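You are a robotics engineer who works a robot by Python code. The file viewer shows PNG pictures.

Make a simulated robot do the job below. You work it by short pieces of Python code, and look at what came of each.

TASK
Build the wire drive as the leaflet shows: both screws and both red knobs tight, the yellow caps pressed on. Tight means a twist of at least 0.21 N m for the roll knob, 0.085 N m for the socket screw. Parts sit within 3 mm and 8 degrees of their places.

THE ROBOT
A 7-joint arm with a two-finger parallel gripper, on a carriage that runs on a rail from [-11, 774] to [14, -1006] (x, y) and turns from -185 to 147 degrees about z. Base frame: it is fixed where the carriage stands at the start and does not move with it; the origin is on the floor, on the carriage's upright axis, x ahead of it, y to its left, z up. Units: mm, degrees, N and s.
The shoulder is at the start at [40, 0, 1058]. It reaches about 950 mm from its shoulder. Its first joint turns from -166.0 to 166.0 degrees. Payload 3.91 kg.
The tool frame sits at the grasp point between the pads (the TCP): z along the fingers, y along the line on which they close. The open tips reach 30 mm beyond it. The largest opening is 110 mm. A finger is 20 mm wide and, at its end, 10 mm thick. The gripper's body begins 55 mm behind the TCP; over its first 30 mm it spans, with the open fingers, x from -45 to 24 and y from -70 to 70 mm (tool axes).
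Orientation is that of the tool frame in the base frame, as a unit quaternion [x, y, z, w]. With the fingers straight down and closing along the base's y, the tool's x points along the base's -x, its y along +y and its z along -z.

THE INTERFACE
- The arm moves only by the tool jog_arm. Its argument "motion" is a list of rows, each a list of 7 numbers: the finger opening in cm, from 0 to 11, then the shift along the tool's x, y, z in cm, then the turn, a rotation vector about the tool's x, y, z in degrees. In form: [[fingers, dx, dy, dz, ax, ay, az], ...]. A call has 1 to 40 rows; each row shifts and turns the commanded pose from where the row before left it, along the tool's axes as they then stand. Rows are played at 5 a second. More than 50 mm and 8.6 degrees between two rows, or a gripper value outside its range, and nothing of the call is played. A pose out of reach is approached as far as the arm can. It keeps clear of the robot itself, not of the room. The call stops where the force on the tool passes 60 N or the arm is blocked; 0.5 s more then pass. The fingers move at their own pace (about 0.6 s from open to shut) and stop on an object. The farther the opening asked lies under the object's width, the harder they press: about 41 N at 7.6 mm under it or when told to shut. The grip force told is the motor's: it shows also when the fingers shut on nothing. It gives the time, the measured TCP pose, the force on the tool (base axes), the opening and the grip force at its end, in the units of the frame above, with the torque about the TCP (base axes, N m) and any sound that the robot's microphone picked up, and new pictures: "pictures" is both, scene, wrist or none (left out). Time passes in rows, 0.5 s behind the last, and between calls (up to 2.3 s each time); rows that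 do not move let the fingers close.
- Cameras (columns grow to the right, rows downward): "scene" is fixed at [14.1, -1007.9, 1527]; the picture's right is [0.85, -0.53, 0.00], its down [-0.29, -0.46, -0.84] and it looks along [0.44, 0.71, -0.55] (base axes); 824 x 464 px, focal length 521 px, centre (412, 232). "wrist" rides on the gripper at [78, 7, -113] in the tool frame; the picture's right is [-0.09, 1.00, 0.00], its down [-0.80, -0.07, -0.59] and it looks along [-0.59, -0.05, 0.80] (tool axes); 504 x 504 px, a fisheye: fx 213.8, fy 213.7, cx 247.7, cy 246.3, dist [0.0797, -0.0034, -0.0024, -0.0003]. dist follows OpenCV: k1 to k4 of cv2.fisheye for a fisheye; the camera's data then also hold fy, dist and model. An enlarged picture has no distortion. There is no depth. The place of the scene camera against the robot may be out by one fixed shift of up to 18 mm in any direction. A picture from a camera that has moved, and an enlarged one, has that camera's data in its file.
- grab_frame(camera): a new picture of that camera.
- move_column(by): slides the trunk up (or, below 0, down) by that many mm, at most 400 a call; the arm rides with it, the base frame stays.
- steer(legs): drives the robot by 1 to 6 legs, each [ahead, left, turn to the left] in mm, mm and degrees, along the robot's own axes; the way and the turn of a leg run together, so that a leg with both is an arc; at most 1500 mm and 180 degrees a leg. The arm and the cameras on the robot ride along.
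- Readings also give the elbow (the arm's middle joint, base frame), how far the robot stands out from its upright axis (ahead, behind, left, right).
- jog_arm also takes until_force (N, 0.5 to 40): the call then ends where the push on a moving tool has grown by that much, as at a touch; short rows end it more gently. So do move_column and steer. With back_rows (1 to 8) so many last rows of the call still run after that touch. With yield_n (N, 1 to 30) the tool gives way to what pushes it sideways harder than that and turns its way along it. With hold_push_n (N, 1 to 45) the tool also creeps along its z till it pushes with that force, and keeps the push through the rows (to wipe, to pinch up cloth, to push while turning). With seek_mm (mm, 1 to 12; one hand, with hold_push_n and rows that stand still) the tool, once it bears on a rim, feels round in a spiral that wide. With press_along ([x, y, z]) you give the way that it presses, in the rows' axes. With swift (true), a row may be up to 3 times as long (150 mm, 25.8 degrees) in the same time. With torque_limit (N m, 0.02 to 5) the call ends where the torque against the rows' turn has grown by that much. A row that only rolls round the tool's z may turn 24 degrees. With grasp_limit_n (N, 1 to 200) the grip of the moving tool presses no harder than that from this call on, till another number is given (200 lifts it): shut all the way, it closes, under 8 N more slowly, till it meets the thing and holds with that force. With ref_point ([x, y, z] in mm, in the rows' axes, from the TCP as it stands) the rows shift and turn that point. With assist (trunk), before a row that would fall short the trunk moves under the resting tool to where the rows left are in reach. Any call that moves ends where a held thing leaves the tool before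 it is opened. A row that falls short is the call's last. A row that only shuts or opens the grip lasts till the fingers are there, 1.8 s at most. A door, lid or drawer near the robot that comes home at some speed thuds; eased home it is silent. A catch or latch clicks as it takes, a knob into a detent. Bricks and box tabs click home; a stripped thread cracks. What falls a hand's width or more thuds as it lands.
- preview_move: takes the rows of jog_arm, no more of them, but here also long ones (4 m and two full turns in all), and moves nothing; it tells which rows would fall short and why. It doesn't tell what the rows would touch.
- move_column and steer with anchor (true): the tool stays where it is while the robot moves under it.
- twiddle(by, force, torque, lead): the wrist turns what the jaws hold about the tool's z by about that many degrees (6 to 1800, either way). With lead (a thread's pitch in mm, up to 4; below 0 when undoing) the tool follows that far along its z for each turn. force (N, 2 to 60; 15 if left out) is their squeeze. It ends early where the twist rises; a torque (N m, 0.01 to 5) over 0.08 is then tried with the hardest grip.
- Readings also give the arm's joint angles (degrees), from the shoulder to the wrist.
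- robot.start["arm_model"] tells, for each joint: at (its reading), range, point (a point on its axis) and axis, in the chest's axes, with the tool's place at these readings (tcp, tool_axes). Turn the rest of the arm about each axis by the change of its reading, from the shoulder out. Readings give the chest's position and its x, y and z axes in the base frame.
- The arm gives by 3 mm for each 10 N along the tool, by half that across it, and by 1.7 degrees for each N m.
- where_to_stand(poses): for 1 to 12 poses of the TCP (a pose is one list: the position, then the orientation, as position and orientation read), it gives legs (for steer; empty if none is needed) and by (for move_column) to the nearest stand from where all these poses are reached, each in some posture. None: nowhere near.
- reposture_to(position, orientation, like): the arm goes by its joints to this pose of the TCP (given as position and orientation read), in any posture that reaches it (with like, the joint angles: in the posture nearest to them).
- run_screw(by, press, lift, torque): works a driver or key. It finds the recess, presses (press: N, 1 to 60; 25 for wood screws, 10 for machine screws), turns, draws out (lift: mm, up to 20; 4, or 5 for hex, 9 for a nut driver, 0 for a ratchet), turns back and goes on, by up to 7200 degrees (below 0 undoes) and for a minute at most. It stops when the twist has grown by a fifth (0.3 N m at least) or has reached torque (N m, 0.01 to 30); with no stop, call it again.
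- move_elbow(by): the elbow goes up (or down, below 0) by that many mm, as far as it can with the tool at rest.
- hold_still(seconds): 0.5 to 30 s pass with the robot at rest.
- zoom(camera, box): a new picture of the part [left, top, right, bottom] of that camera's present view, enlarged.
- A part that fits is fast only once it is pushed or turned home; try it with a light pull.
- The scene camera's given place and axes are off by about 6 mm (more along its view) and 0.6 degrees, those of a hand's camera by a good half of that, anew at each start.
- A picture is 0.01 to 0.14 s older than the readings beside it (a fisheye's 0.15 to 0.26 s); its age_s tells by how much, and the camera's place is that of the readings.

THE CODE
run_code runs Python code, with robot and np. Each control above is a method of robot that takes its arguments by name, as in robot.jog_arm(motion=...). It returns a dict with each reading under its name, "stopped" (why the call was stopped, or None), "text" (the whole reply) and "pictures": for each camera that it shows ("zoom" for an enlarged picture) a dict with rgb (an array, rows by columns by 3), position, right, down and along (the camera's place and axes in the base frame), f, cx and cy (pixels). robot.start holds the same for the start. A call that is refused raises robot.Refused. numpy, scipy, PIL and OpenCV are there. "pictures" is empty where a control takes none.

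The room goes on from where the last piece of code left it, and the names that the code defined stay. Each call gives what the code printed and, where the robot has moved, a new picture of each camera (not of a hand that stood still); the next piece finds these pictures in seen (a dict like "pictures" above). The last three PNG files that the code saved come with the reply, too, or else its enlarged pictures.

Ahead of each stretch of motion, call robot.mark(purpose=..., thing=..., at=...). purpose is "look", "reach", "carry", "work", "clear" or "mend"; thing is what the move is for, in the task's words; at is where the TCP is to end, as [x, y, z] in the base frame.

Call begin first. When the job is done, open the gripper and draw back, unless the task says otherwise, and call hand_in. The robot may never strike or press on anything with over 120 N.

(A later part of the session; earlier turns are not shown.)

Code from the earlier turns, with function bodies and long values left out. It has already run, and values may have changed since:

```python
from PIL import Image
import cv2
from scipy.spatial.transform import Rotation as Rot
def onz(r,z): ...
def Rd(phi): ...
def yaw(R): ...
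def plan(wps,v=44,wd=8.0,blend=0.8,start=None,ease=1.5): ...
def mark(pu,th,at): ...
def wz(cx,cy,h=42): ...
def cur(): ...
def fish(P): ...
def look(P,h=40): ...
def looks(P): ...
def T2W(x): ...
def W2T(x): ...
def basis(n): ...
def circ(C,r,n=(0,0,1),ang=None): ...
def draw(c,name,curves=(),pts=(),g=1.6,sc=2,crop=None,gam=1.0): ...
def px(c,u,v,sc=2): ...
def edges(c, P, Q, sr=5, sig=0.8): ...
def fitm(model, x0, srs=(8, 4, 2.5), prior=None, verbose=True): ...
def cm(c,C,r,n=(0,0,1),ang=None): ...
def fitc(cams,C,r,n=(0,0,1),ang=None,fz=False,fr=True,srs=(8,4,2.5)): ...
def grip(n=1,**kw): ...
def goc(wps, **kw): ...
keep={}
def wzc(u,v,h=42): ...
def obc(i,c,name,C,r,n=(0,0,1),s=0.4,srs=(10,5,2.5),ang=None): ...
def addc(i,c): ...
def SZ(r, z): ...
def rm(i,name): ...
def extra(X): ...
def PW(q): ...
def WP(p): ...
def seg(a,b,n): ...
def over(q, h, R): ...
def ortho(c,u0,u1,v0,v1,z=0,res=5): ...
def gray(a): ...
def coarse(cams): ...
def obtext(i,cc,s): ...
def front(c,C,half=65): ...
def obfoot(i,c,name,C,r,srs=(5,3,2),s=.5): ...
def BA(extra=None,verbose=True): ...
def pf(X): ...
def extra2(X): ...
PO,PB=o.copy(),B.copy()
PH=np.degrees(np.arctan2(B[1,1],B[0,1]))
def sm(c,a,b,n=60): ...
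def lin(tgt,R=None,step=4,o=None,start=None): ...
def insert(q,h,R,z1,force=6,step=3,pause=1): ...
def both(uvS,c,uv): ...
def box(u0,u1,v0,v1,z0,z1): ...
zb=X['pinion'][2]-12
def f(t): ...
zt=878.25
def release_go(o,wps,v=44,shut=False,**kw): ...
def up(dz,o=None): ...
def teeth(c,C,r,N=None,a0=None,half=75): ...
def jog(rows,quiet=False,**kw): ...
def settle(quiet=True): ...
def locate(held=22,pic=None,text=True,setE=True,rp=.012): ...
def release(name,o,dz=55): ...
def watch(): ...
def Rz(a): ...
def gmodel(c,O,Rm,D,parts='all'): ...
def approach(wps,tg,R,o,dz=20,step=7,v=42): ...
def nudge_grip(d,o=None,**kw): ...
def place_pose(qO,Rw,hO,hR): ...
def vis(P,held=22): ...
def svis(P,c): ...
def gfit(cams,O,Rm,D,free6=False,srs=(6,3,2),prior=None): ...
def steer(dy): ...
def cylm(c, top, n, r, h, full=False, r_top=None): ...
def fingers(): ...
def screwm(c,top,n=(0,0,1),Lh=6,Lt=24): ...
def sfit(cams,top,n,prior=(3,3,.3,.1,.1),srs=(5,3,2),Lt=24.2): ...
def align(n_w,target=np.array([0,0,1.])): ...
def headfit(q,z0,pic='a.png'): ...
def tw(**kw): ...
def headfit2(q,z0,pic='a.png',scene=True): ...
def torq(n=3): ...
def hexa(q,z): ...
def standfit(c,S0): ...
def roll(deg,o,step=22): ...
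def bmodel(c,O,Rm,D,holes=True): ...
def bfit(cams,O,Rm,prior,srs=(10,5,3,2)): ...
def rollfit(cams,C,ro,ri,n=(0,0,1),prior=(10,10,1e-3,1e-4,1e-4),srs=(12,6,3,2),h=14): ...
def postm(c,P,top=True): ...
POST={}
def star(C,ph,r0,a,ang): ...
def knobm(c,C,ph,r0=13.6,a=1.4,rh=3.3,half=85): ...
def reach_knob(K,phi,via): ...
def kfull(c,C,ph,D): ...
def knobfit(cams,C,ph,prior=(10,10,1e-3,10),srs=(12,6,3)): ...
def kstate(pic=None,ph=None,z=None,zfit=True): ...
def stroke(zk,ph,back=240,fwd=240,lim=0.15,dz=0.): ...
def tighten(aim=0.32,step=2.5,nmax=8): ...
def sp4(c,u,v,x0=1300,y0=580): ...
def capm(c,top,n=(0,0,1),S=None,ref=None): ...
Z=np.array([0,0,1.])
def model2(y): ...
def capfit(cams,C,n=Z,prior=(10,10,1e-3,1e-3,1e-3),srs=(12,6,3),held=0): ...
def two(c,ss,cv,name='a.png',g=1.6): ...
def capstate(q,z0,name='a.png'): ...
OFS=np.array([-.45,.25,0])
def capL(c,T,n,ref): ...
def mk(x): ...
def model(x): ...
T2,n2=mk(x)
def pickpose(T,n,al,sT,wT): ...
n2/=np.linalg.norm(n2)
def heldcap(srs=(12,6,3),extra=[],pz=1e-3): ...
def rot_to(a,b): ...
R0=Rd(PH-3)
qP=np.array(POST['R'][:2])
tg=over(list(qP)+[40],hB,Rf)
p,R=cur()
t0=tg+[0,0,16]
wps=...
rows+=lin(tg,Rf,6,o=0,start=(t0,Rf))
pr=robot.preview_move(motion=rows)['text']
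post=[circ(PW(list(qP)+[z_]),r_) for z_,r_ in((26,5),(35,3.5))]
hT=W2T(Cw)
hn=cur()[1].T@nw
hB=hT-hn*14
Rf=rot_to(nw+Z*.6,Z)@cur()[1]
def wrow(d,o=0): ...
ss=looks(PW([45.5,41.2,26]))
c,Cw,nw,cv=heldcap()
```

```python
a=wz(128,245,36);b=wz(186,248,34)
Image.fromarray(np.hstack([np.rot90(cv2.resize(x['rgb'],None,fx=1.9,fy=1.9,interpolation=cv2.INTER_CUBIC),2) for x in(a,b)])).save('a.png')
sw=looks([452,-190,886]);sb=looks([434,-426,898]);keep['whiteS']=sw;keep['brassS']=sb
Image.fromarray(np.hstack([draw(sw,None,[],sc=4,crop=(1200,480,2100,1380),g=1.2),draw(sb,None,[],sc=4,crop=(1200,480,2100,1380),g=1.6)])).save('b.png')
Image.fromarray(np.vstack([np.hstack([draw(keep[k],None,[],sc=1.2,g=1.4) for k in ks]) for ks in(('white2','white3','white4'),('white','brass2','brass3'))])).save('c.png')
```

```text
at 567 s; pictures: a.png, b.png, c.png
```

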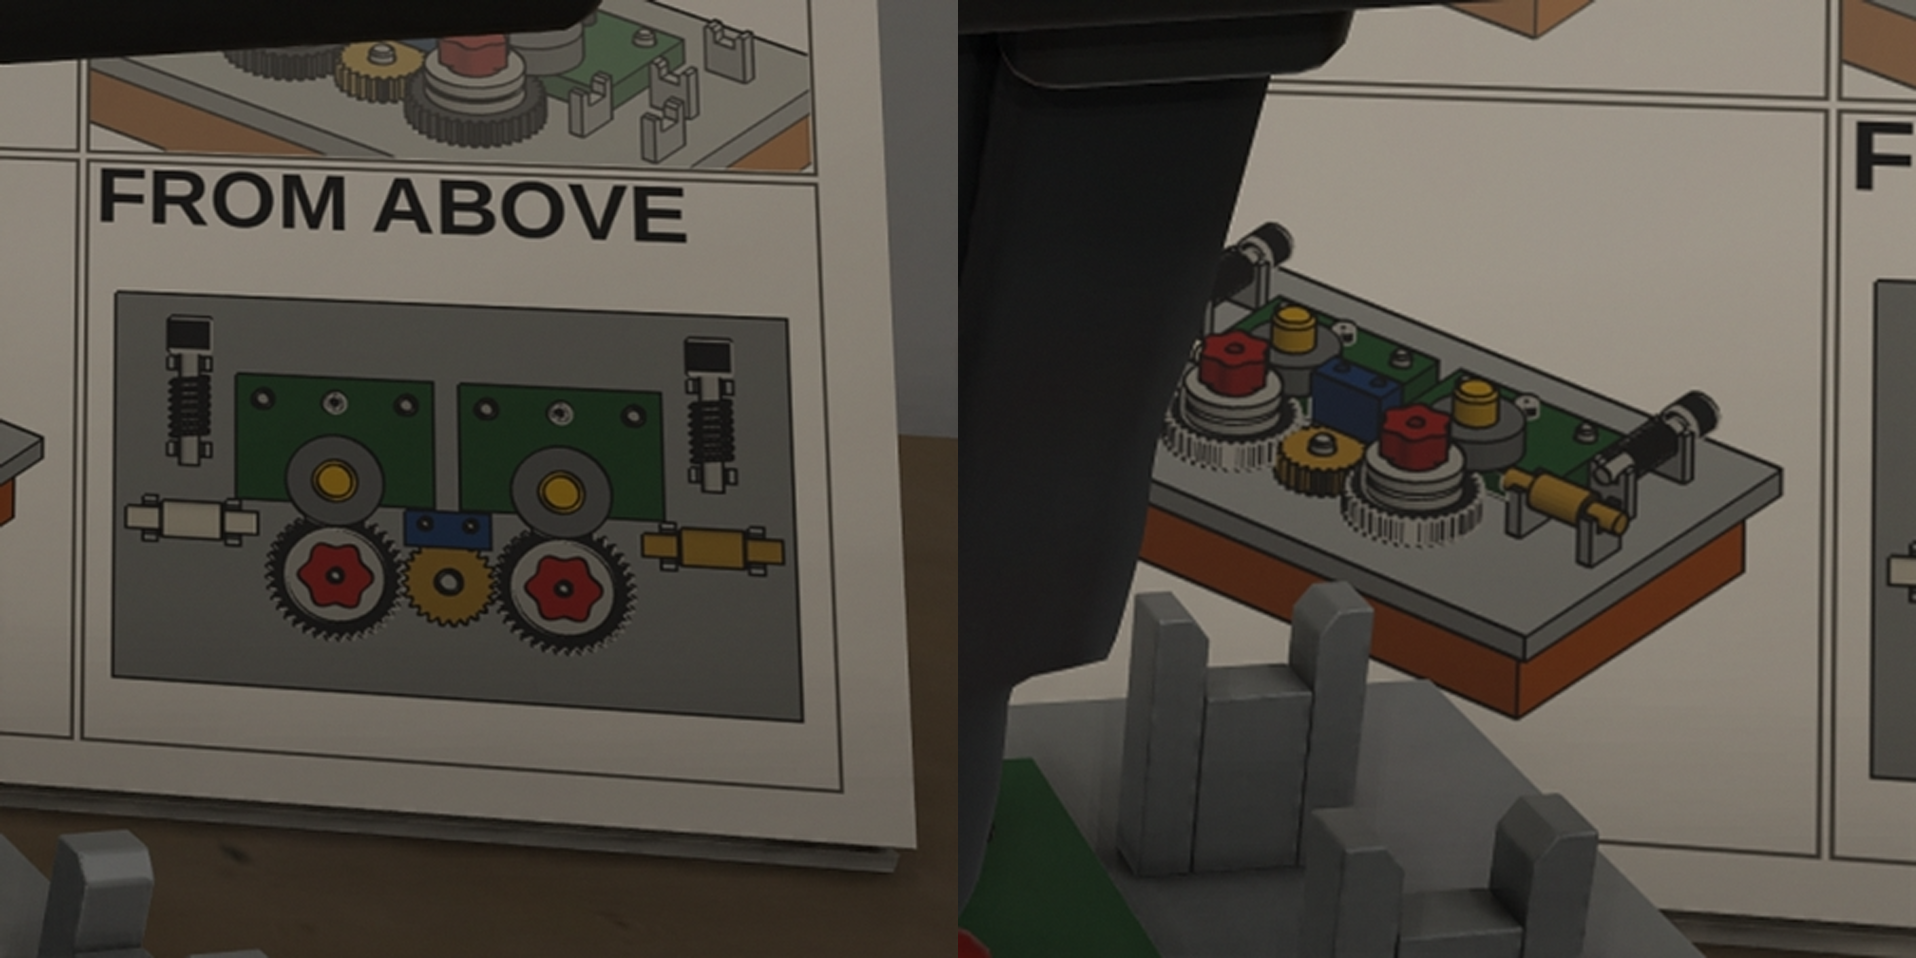

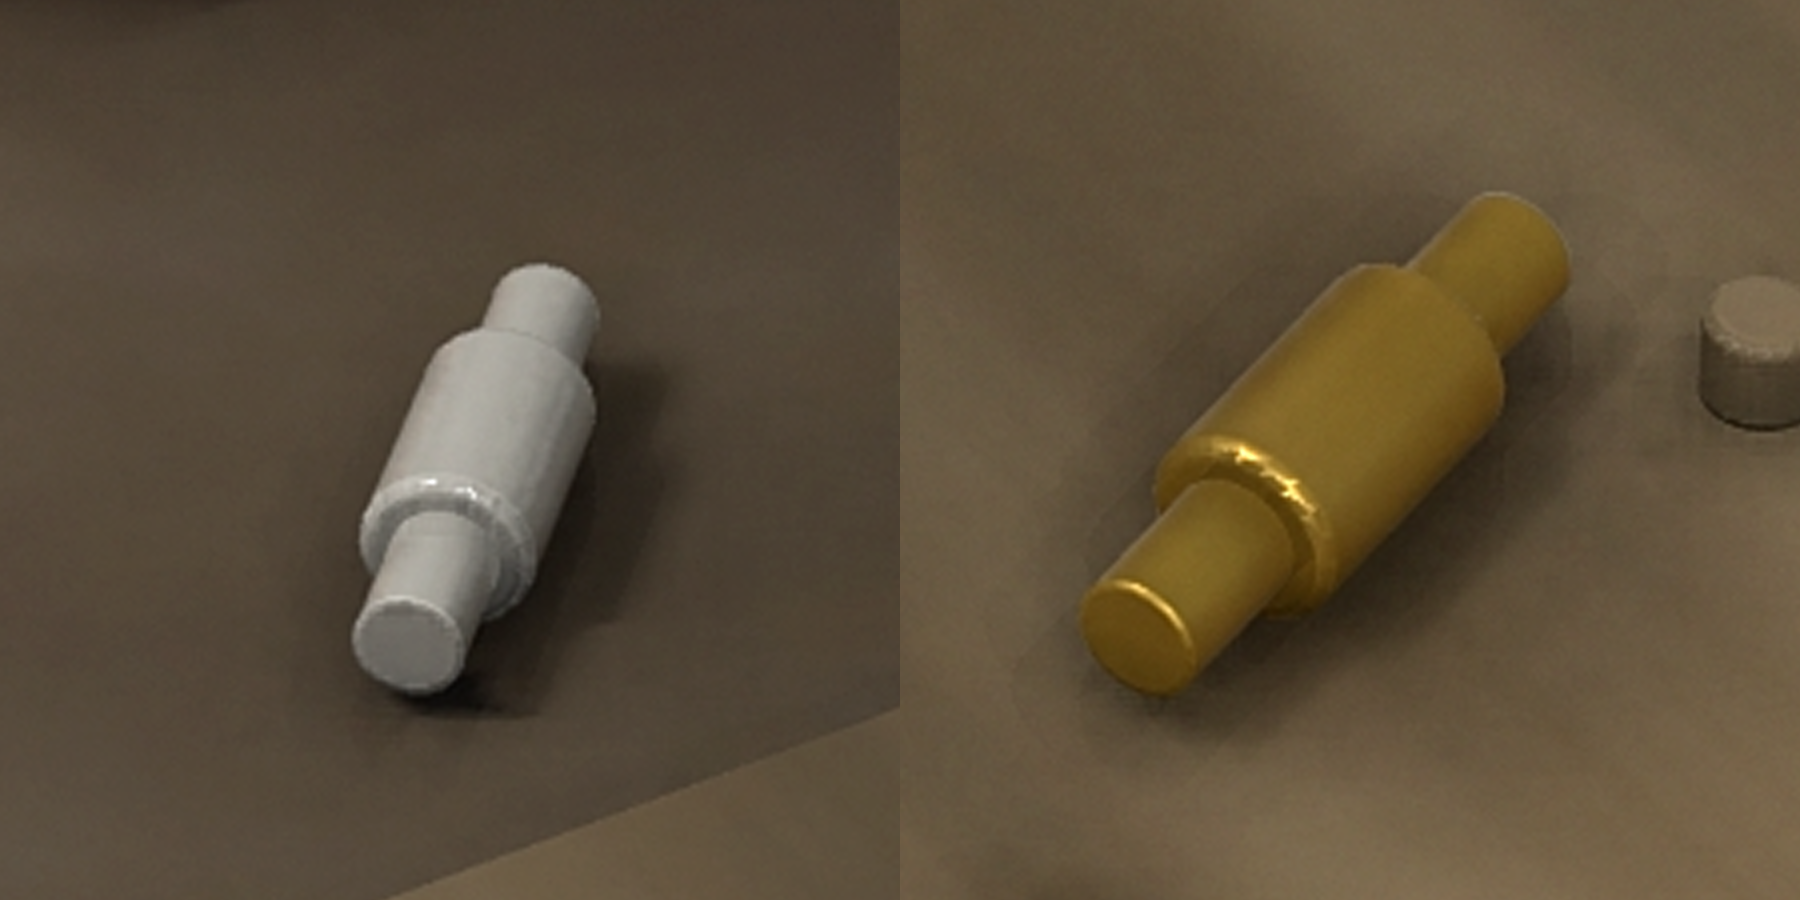

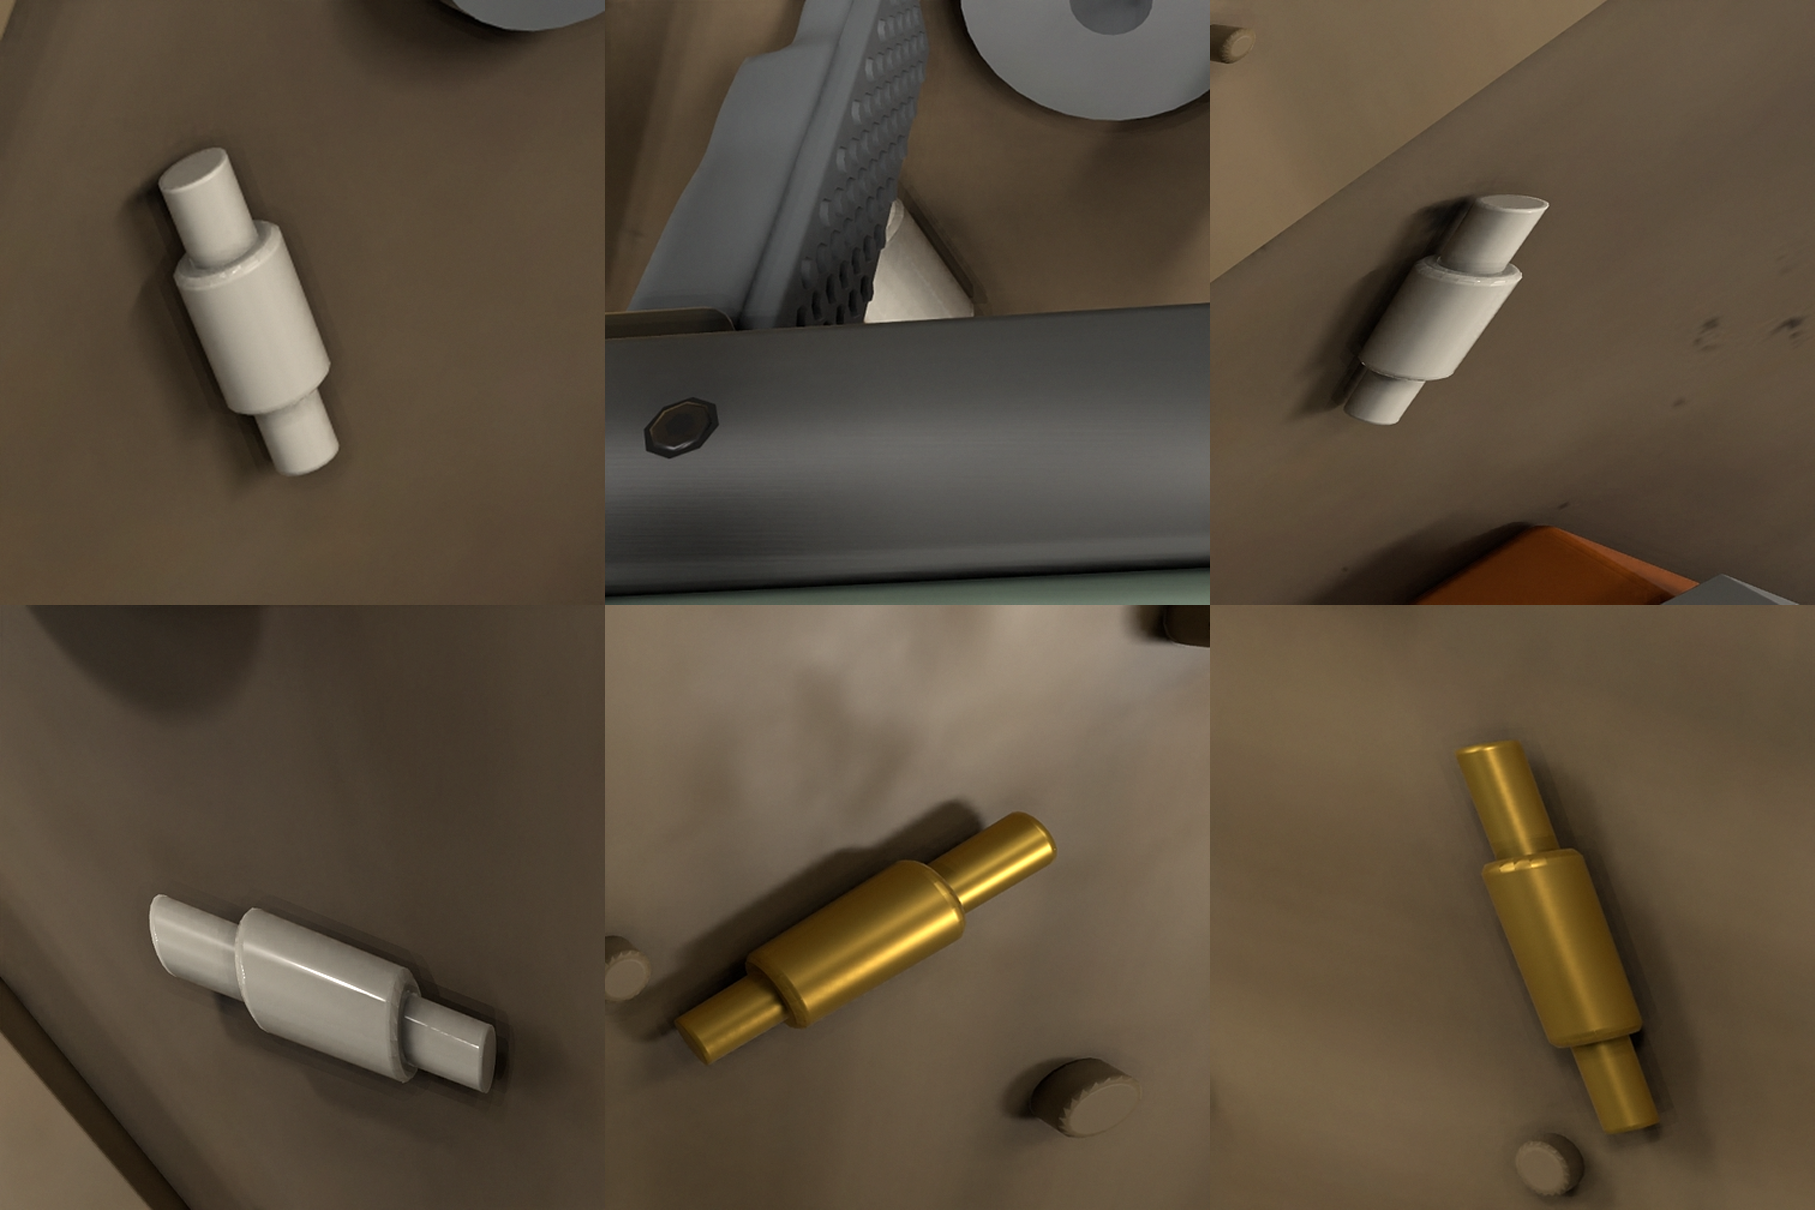

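```python
def sil(c,C,a,s0,s1,r,n=12):
    d=c['position']-C;dp=d-a*(d@a);L=np.linalg.norm(dp);e1=dp/L;e2=np.cross(a,e1);t=np.arccos(r/L);out=[]
    for sg in(1,-1):
        e=r*(np.cos(t)*e1+sg*np.sin(t)*e2);P,Q=seg(C+e+a*s0,C+e+a*s1,n);out.append((c,P,Q))
    return out
def arc(c,C,a,s,r,angs):
    d=c['position']-C;dp=d-a*(d@a);e1=dp/np.linalg.norm(dp);e2=np.cross(a,e1)
    f=lambda t:C+a*s+r*(np.outer(np.cos(np.radians(t)),e1)+np.outer(np.sin(np.radians(t)),e2));angs=np.array(angs,float)
    return (c,f(angs),f(angs+1))
def guidem(c,C,a,S,C0,a0):
    rb,hb,re,h1,h2=S;d0=c['position']-C0;out=sil(c,C,a,-hb+1.5,hb-1.5,rb,20);da=d0@a0;dp=np.linalg.norm(d0-a0*da)
    for sg,h in((1,h1),(-1,h2)):
        near=sg*da>27;hid=0 if sg*da>13 else min(8,7*abs(sg*da-13)/dp)
        out+=sil(c,C,a,sg*(hb+1+hid),sg*(h-1),re,10)
        if near: out.append(arc(c,C,a,sg*(h-.15),re-.2,np.arange(110,251,10)))
        else: out.append(arc(c,C,a,sg*(h-.2),re-.15,np.arange(-70,71,10)))
        if sg*da<13: out.append(arc(c,C,a,sg*(hb-.55),rb-.35,np.r_[-75:-44:6,45:76:6]))
    return out
GS=np.array([8,13,5,27,27.])
def axv(yw,pt=0): yw,pt=np.radians([yw,pt]);return np.array([np.cos(yw)*np.cos(pt),np.sin(yw)*np.cos(pt),np.sin(pt)])
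def guidefit(cams,C,yw,pt=0,prior=(10,10,1e-3,20,1e-3),ps=1e-4,srs=(12,6,3),mask=True,offs=False):
    a0=axv(yw,pt)
    ms=[[((vis(P,0) if 'E' in c else svis(P,c)) if mask else np.ones(len(P),bool)) for _,P,Q in guidem(c,C,a0,GS,C,a0)] for c in cams]
    def model(x): return [(c,P[m],Q[m]) for k,(c,mm) in enumerate(zip(cams,ms)) for (_,P,Q),m in zip(guidem(c,C+x[:3]+(np.r_[x[8+2*k:10+2*k],0] if offs and k else 0),axv(yw+x[3],pt+x[4]),GS+x[5:10]*[1,1,1,1,0]+[0,0,0,0,x[8]+x[9]*0],C,a0),mm) if m.sum()>2]
    n=10+(2*len(cams)-2 if offs else 0)
    x=fitm(model,np.zeros(n),srs,prior=list(prior)+[ps]*5+[3]*(n-10))
    return C+x[:3],yw+x[3],pt+x[4],[[m[1] for m in model(x) if m[0] is c] for c in cams],x
def sp5(c,u,v): return px(c,u+1200,v+480,4)
e1=onz(sp5(sw,407,645),zt+8);e2=onz(sp5(sw,547,310),zt+8);Cw_=(e1+e2)/2;yw=np.degrees(np.arctan2(*(e2-e1)[1::-1]));print(e1,e2,np.linalg.norm(e2-e1),yw)
GW,ywW,_,cvw,x=guidefit([sw,keep['white2'],keep['white4']],Cw_,yw,ps=3,mask=False,offs=True,srs=(16,8,4,2));print(GW,ywW,GS+x[5:10])
e1=onz(sp5(sb,1137-900,638),zb+8);e2=onz(sp5(sb,1515-900,250),zb+8);Cb_=(e1+e2)/2;yb=np.degrees(np.arctan2(*(e2-e1)[1::-1]));print(e1,e2,np.linalg.norm(e2-e1),yb)
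GB,ywB,_,cvb,x=guidefit([sb,keep['brass2'],keep['brass3']],Cb_,yb,ps=3,mask=False,offs=True,srs=(16,8,4,2));print(GB,ywB,GS+x[5:10])
Image.fromarray(np.vstack([np.hstack([draw(s_,None,cv_[0],sc=3,crop=(940,390,1545,995),g=1.4)]+[draw(keep[k],None,cv_[i+1],sc=1.2,g=1.4) for i,k in enumerate(ks)]) for s_,cv_,ks in((sw,cvw,('white2','white4')),(sb,cvb,('brass2','brass3')))])).save('a.png')
```

```text
[ 433.96 -215.09  886.25] [ 470.25 -175.24  886.25] 53.903454051673215 47.668332337151426
fit [ 0.05  0.08 -0.    0.19  0.   -0.12 -0.08 -0.07  0.16 -0.    0.24  0.73  0.98 -1.12] med res 0.15 out 0.01
[ 452.16 -195.08  886.25] 47.86019517649774 [ 7.88 12.92  4.93 27.16 27.  ]
[ 408.86 -435.54  898.23] [ 457.52 -413.59  898.23] 53.37857224763172 24.276967017925013
fit [-0.22  0.04 -0.    0.02  0.   -0.08  0.42 -0.05  0.09 -0.    0.87  0.23  0.68  1.14] med res 0.20 out 0.04
[ 432.97 -424.52  898.23] 24.29634469669036 [ 7.92 13.42  4.95 27.09 27.  ]
at 567 s; pictures: a.png
```

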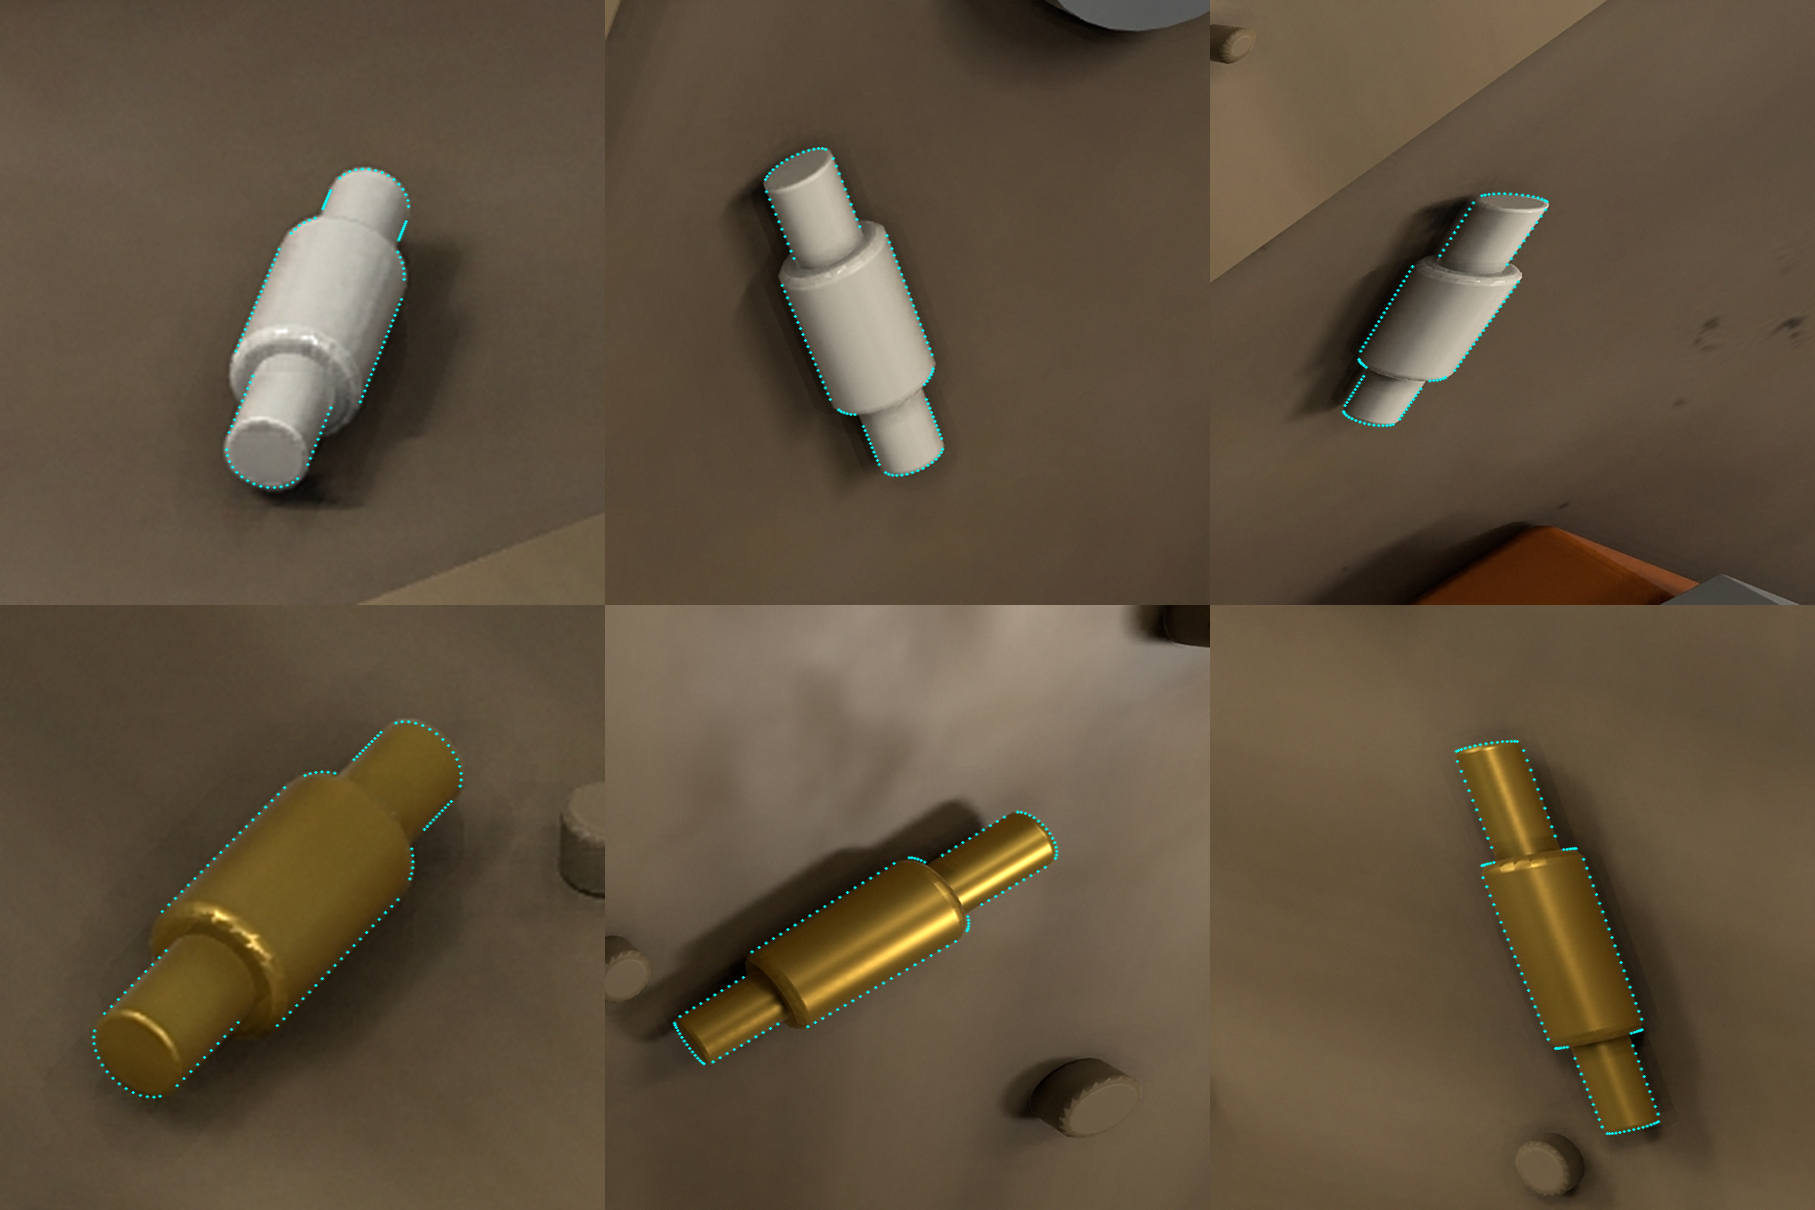

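```python
k9=900/504
def pz(c,u,v,z,sc=k9): return np.round(WP(onz(px(c,u,v,sc),PO[2]+z)),2)
c=keep['crR1']
print('outer guide base',pz(c,461,197,0),pz(c,508,260,0))
for z in(20,21,22,23): print(z,'top',pz(c,393,233,z),pz(c,441,307,z),pz(c,208,377,z),pz(c,260,440,z))
print('inner guide base',pz(c,703,549,0),pz(c,738,600,0))
c=keep['crR2']
print('spring front base',pz(c,611,265,0),pz(c,735,412,0),'rear',pz(c,355,449,0),pz(c,484,583,0))
Image.fromarray(np.hstack([draw(keep['crL3'],None,[],sc=k9),draw(keep['crL4'],None,[],sc=k9)])).save('a.png')
ss=looks(PW([103,50,12]));keep['crRS']=ss;draw(ss,'b.png',[],sc=4,crop=(800,400,2600,1600),g=1.6)
```

```text
outer guide base [122.84  10.58   0.  ] [117.07  10.28   0.  ]
20 top [122.85  10.55  20.  ] [117.05  10.86  20.  ] [122.75  30.56  20.  ] [117.14  30.43  20.  ]
21 top [122.81  10.2   21.  ] [117.04  10.51  21.  ] [122.71  30.08  21.  ] [117.13  29.95  21.  ]
22 top [122.76   9.85  22.  ] [117.03  10.15  22.  ] [122.66  29.61  22.  ] [117.12  29.48  22.  ]
23 top [122.72   9.5   23.  ] [117.02   9.8   23.  ] [122.62  29.13  23.  ] [117.11  29.01  23.  ]
inner guide base [88.63 10.46  0.  ] [83.04 10.45  0.  ]
spring front base [112.77  48.39   0.  ] [95.18 48.19  0.  ] rear [112.94  86.36   0.  ] [94.94 86.5   0.  ]
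at 567 s; pictures: a.png, b.png
```

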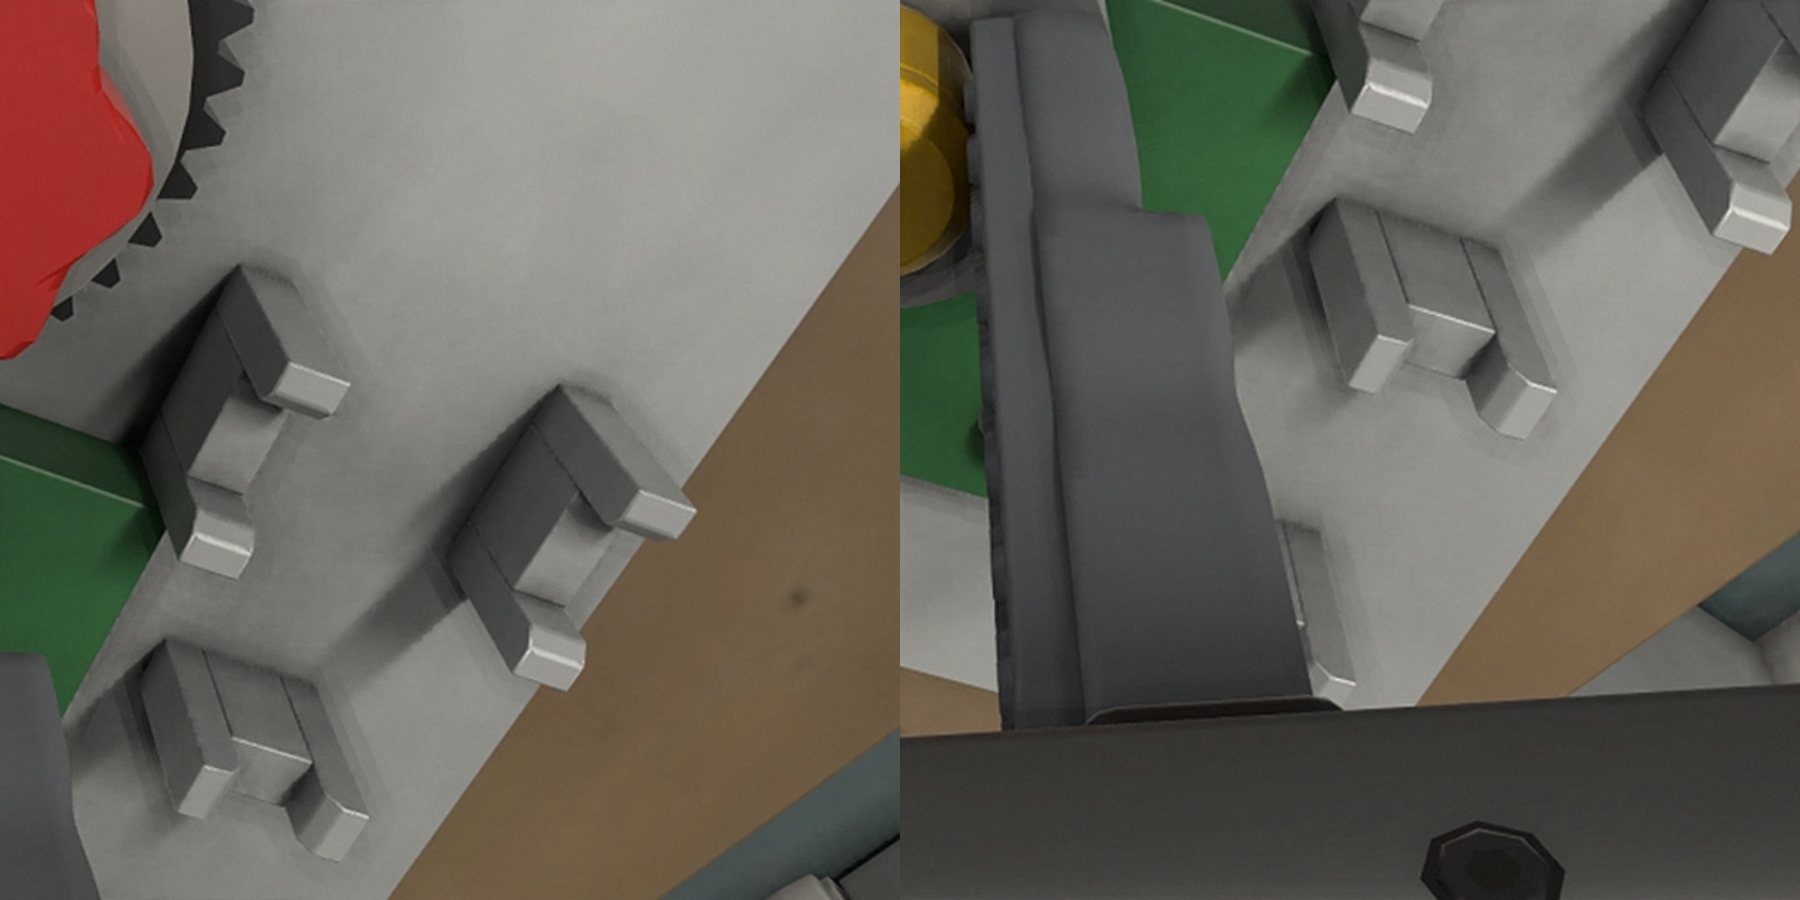

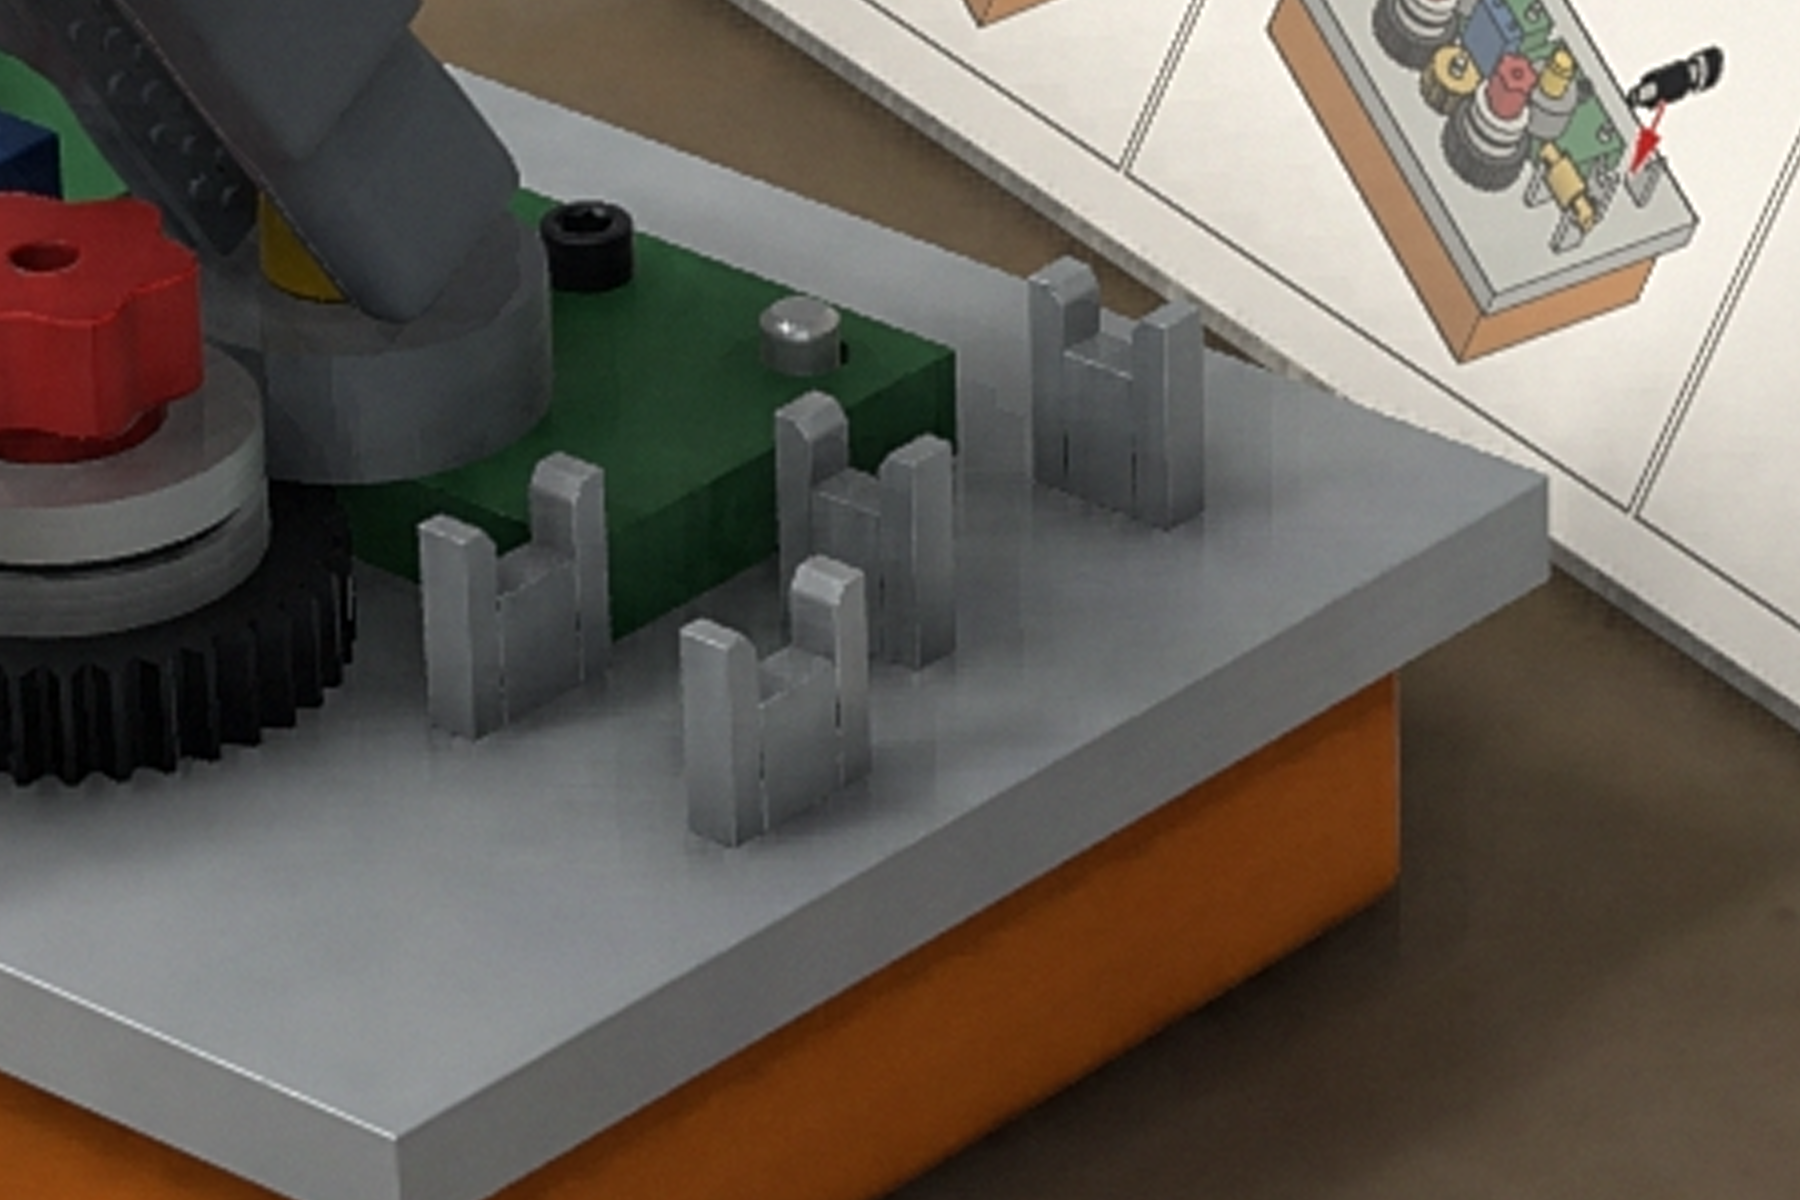

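```python
def cradle(cu,cv_,alongu,gap,W,Hp,Hf,t=6,ch=2):
    L=[]
    def q(s,w,z): return PW([cu+s,cv_+w,z]) if alongu else PW([cu+w,cv_+s,z])
    for sg in(1,-1):
        wo,wi=sg*W/2,sg*(gap/2+ch)
        L+=[(q(-t/2,wo,Hp),q(t/2,wo,Hp)),(q(-t/2,wi,Hp),q(t/2,wi,Hp)),(q(-t/2,wo,Hp),q(-t/2,wi,Hp)),(q(t/2,wo,Hp),q(t/2,wi,Hp))]
    for s in(-t/2,t/2): L.append((q(s,-gap/2,Hf),q(s,gap/2,Hf)))
    return L
def crads(sg,Hg=21,Fg=13,Hs=21,Fs=14,vg=20.3,us=104):
    return cradle(sg*86,vg,1,10.8,19.6,Hg,Fg)+cradle(sg*120,vg,1,10.8,19.6,Hg,Fg)+cradle(sg*us,51.3,0,9,18,Hs,Fs)+cradle(sg*us,89.3,0,9,18,Hs,Fs)
def wire(L): return [seg(a,b,max(3,int(np.linalg.norm(a-b)*1.5)))[0] for a,b in L]
Image.fromarray(np.hstack([draw(keep['crR1'],None,wire(crads(1)),sc=k9),draw(keep['crR2'],None,wire(crads(1)),sc=k9)])).save('a.png')
Image.fromarray(np.hstack([draw(keep['crL3'],None,wire(crads(-1)),sc=k9),draw(keep['crRS'],None,wire(crads(1)),sc=4,crop=(1150,520,2050,1420))])).save('b.png')
```

```text
at 567 s; pictures: a.png, b.png
```

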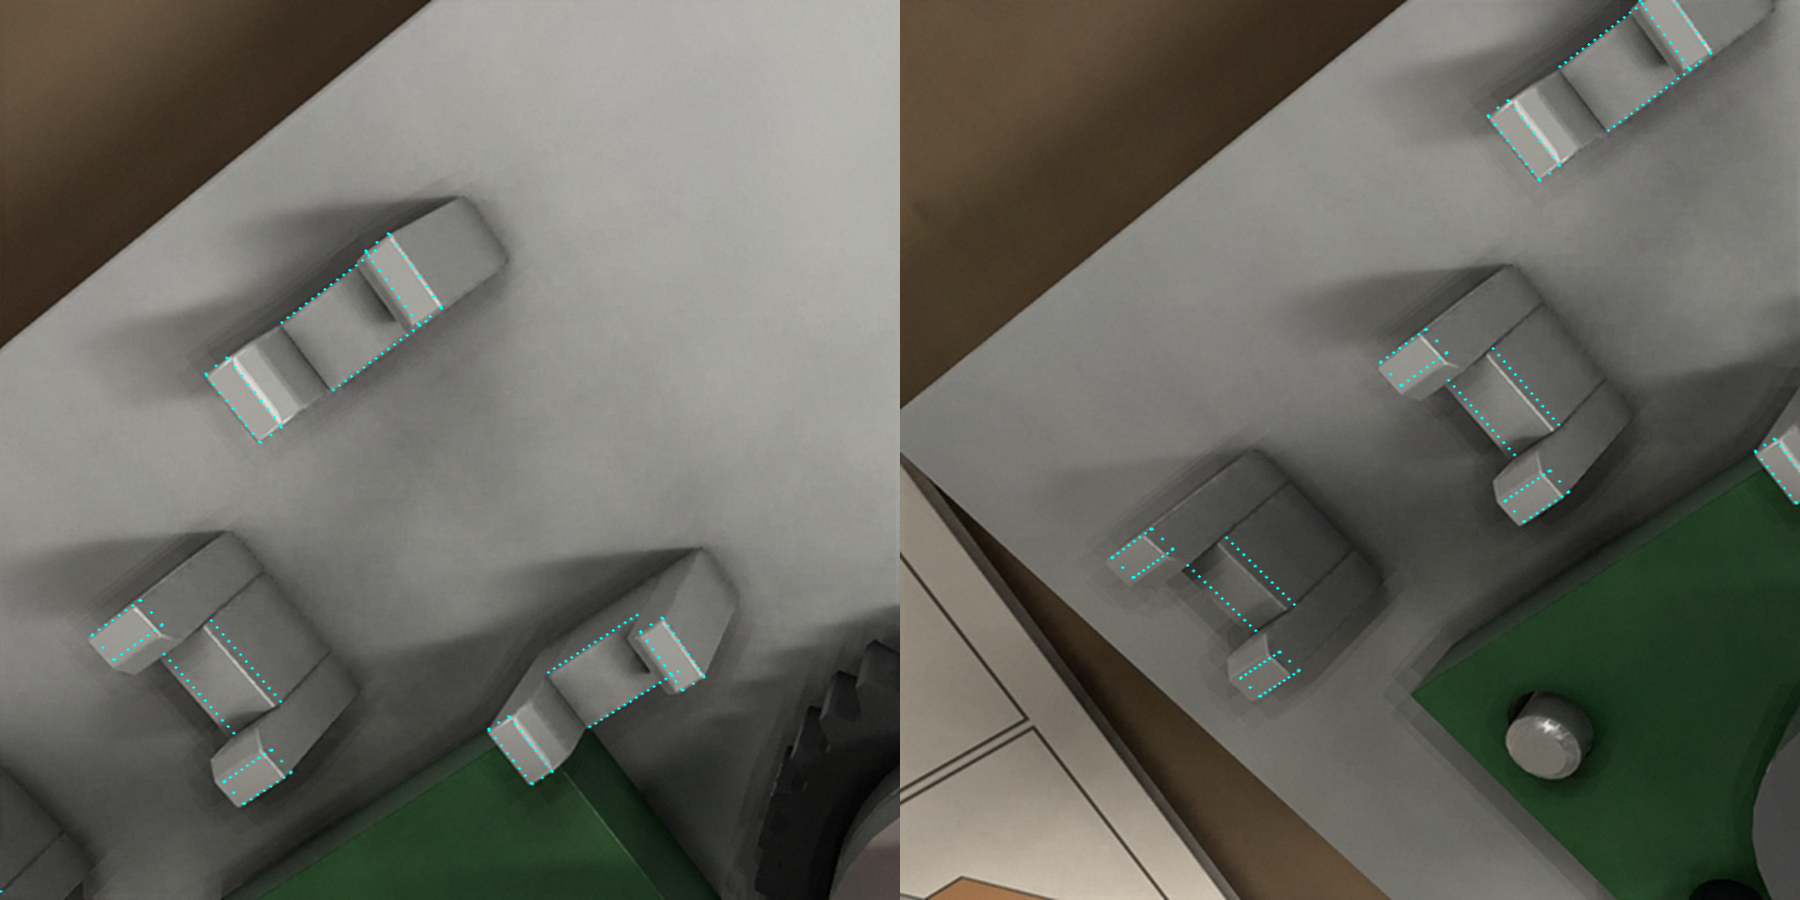

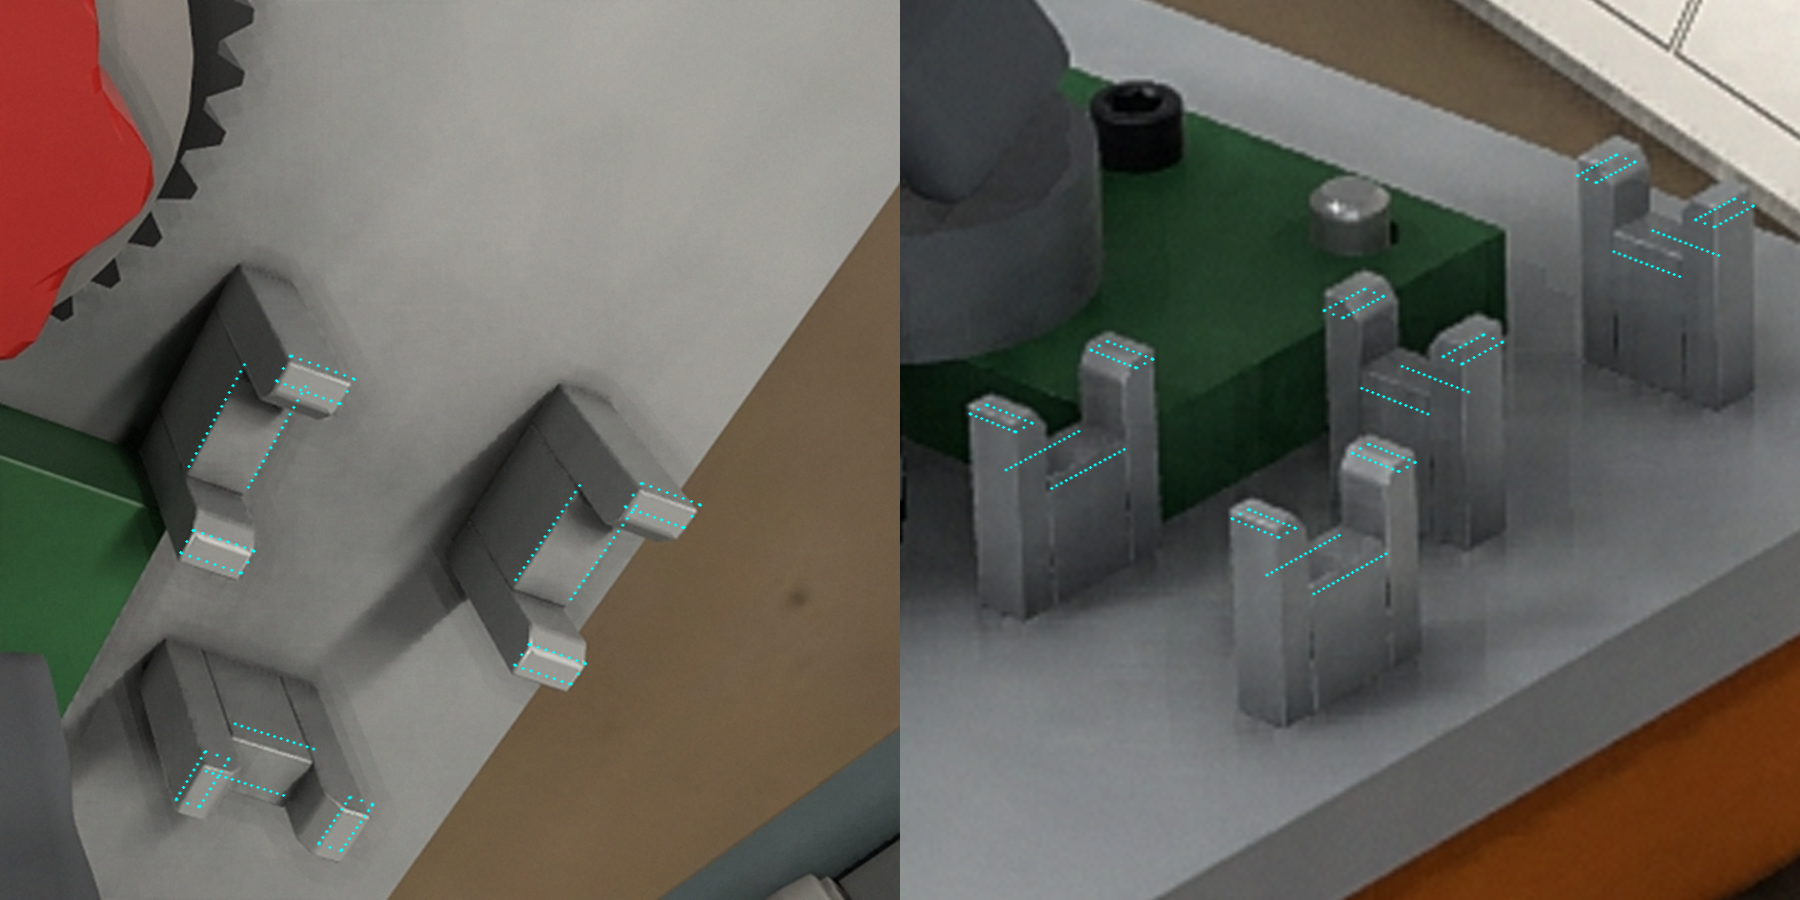

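```python
release('yellow cap',26)
Rg=Rd(ywW);Tg=GW+[0,0,27.5];p,R=cur()
mark('reach','white guide',Tg)
rows=approach([(p+[-6,-2,42],R,26),(np.array([462,-110,1030.]),Rd(38),30)],Tg,Rg,30,dz=18,step=7,v=40)
pr=robot.preview_move(motion=rows)['text'];print(len(rows),pr);assert 'every row' in pr
jog(rows);settle()
c=look(GW,42);ss=looks(GW)
G,yw,pt,cv,x=guidefit([c],GW,ywW,srs=(24,12,6,3));print(G,yw,W2T(G),yaw(cur()[1]))
two(c,ss,[cv[0],fingers()],g=1.3)
s3=looks(PW([0,41,35]));draw(s3,'b.png',[m[1] for k in 'LR' for m in capm(s3,PW(list(POST[k][:2])+[40])+OFS*.7,Z)],sc=4,crop=(1000,600,2300,1300))
```

```text
15 every row is in reach
t 570.7 p [ 451.33 -195.71  912.93] (meas-pred [-0.94 -0.72 -0.93]) yaw 47.81 z-axis [0.002, 0.004, -1.0] F [0.5, -0.2, 0.6] T [0.0, 0.0, -0.01] open 30.5 grip 0.1 stopped None
    joint angles: [-12.9, 28.5, 18.2, 114.9, -13.7, 38.4, -8.2] | joints allow a turn about the tool's z of: [250.0, -200.0]
    err [ 1.22 -0.41  0.11] [0.06 0.12 0.37]
mean F [0.28, -0.02, -0.13] T [-0.04, 0.02, 0.02] err [ 1.34 -0.54  0.35] [0.09 0.06 0.35]
fit [-0.1   0.19 -0.    0.02  0.   -0.   -0.   -0.    0.    0.  ] med res 0.47 out 0.10
[ 452.06 -194.89  886.25] 47.88396875521688 [-1.06  0.1  26.77] 47.79116718298223
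at 571 s; pictures: scene, wrist, a.png, b.png
```

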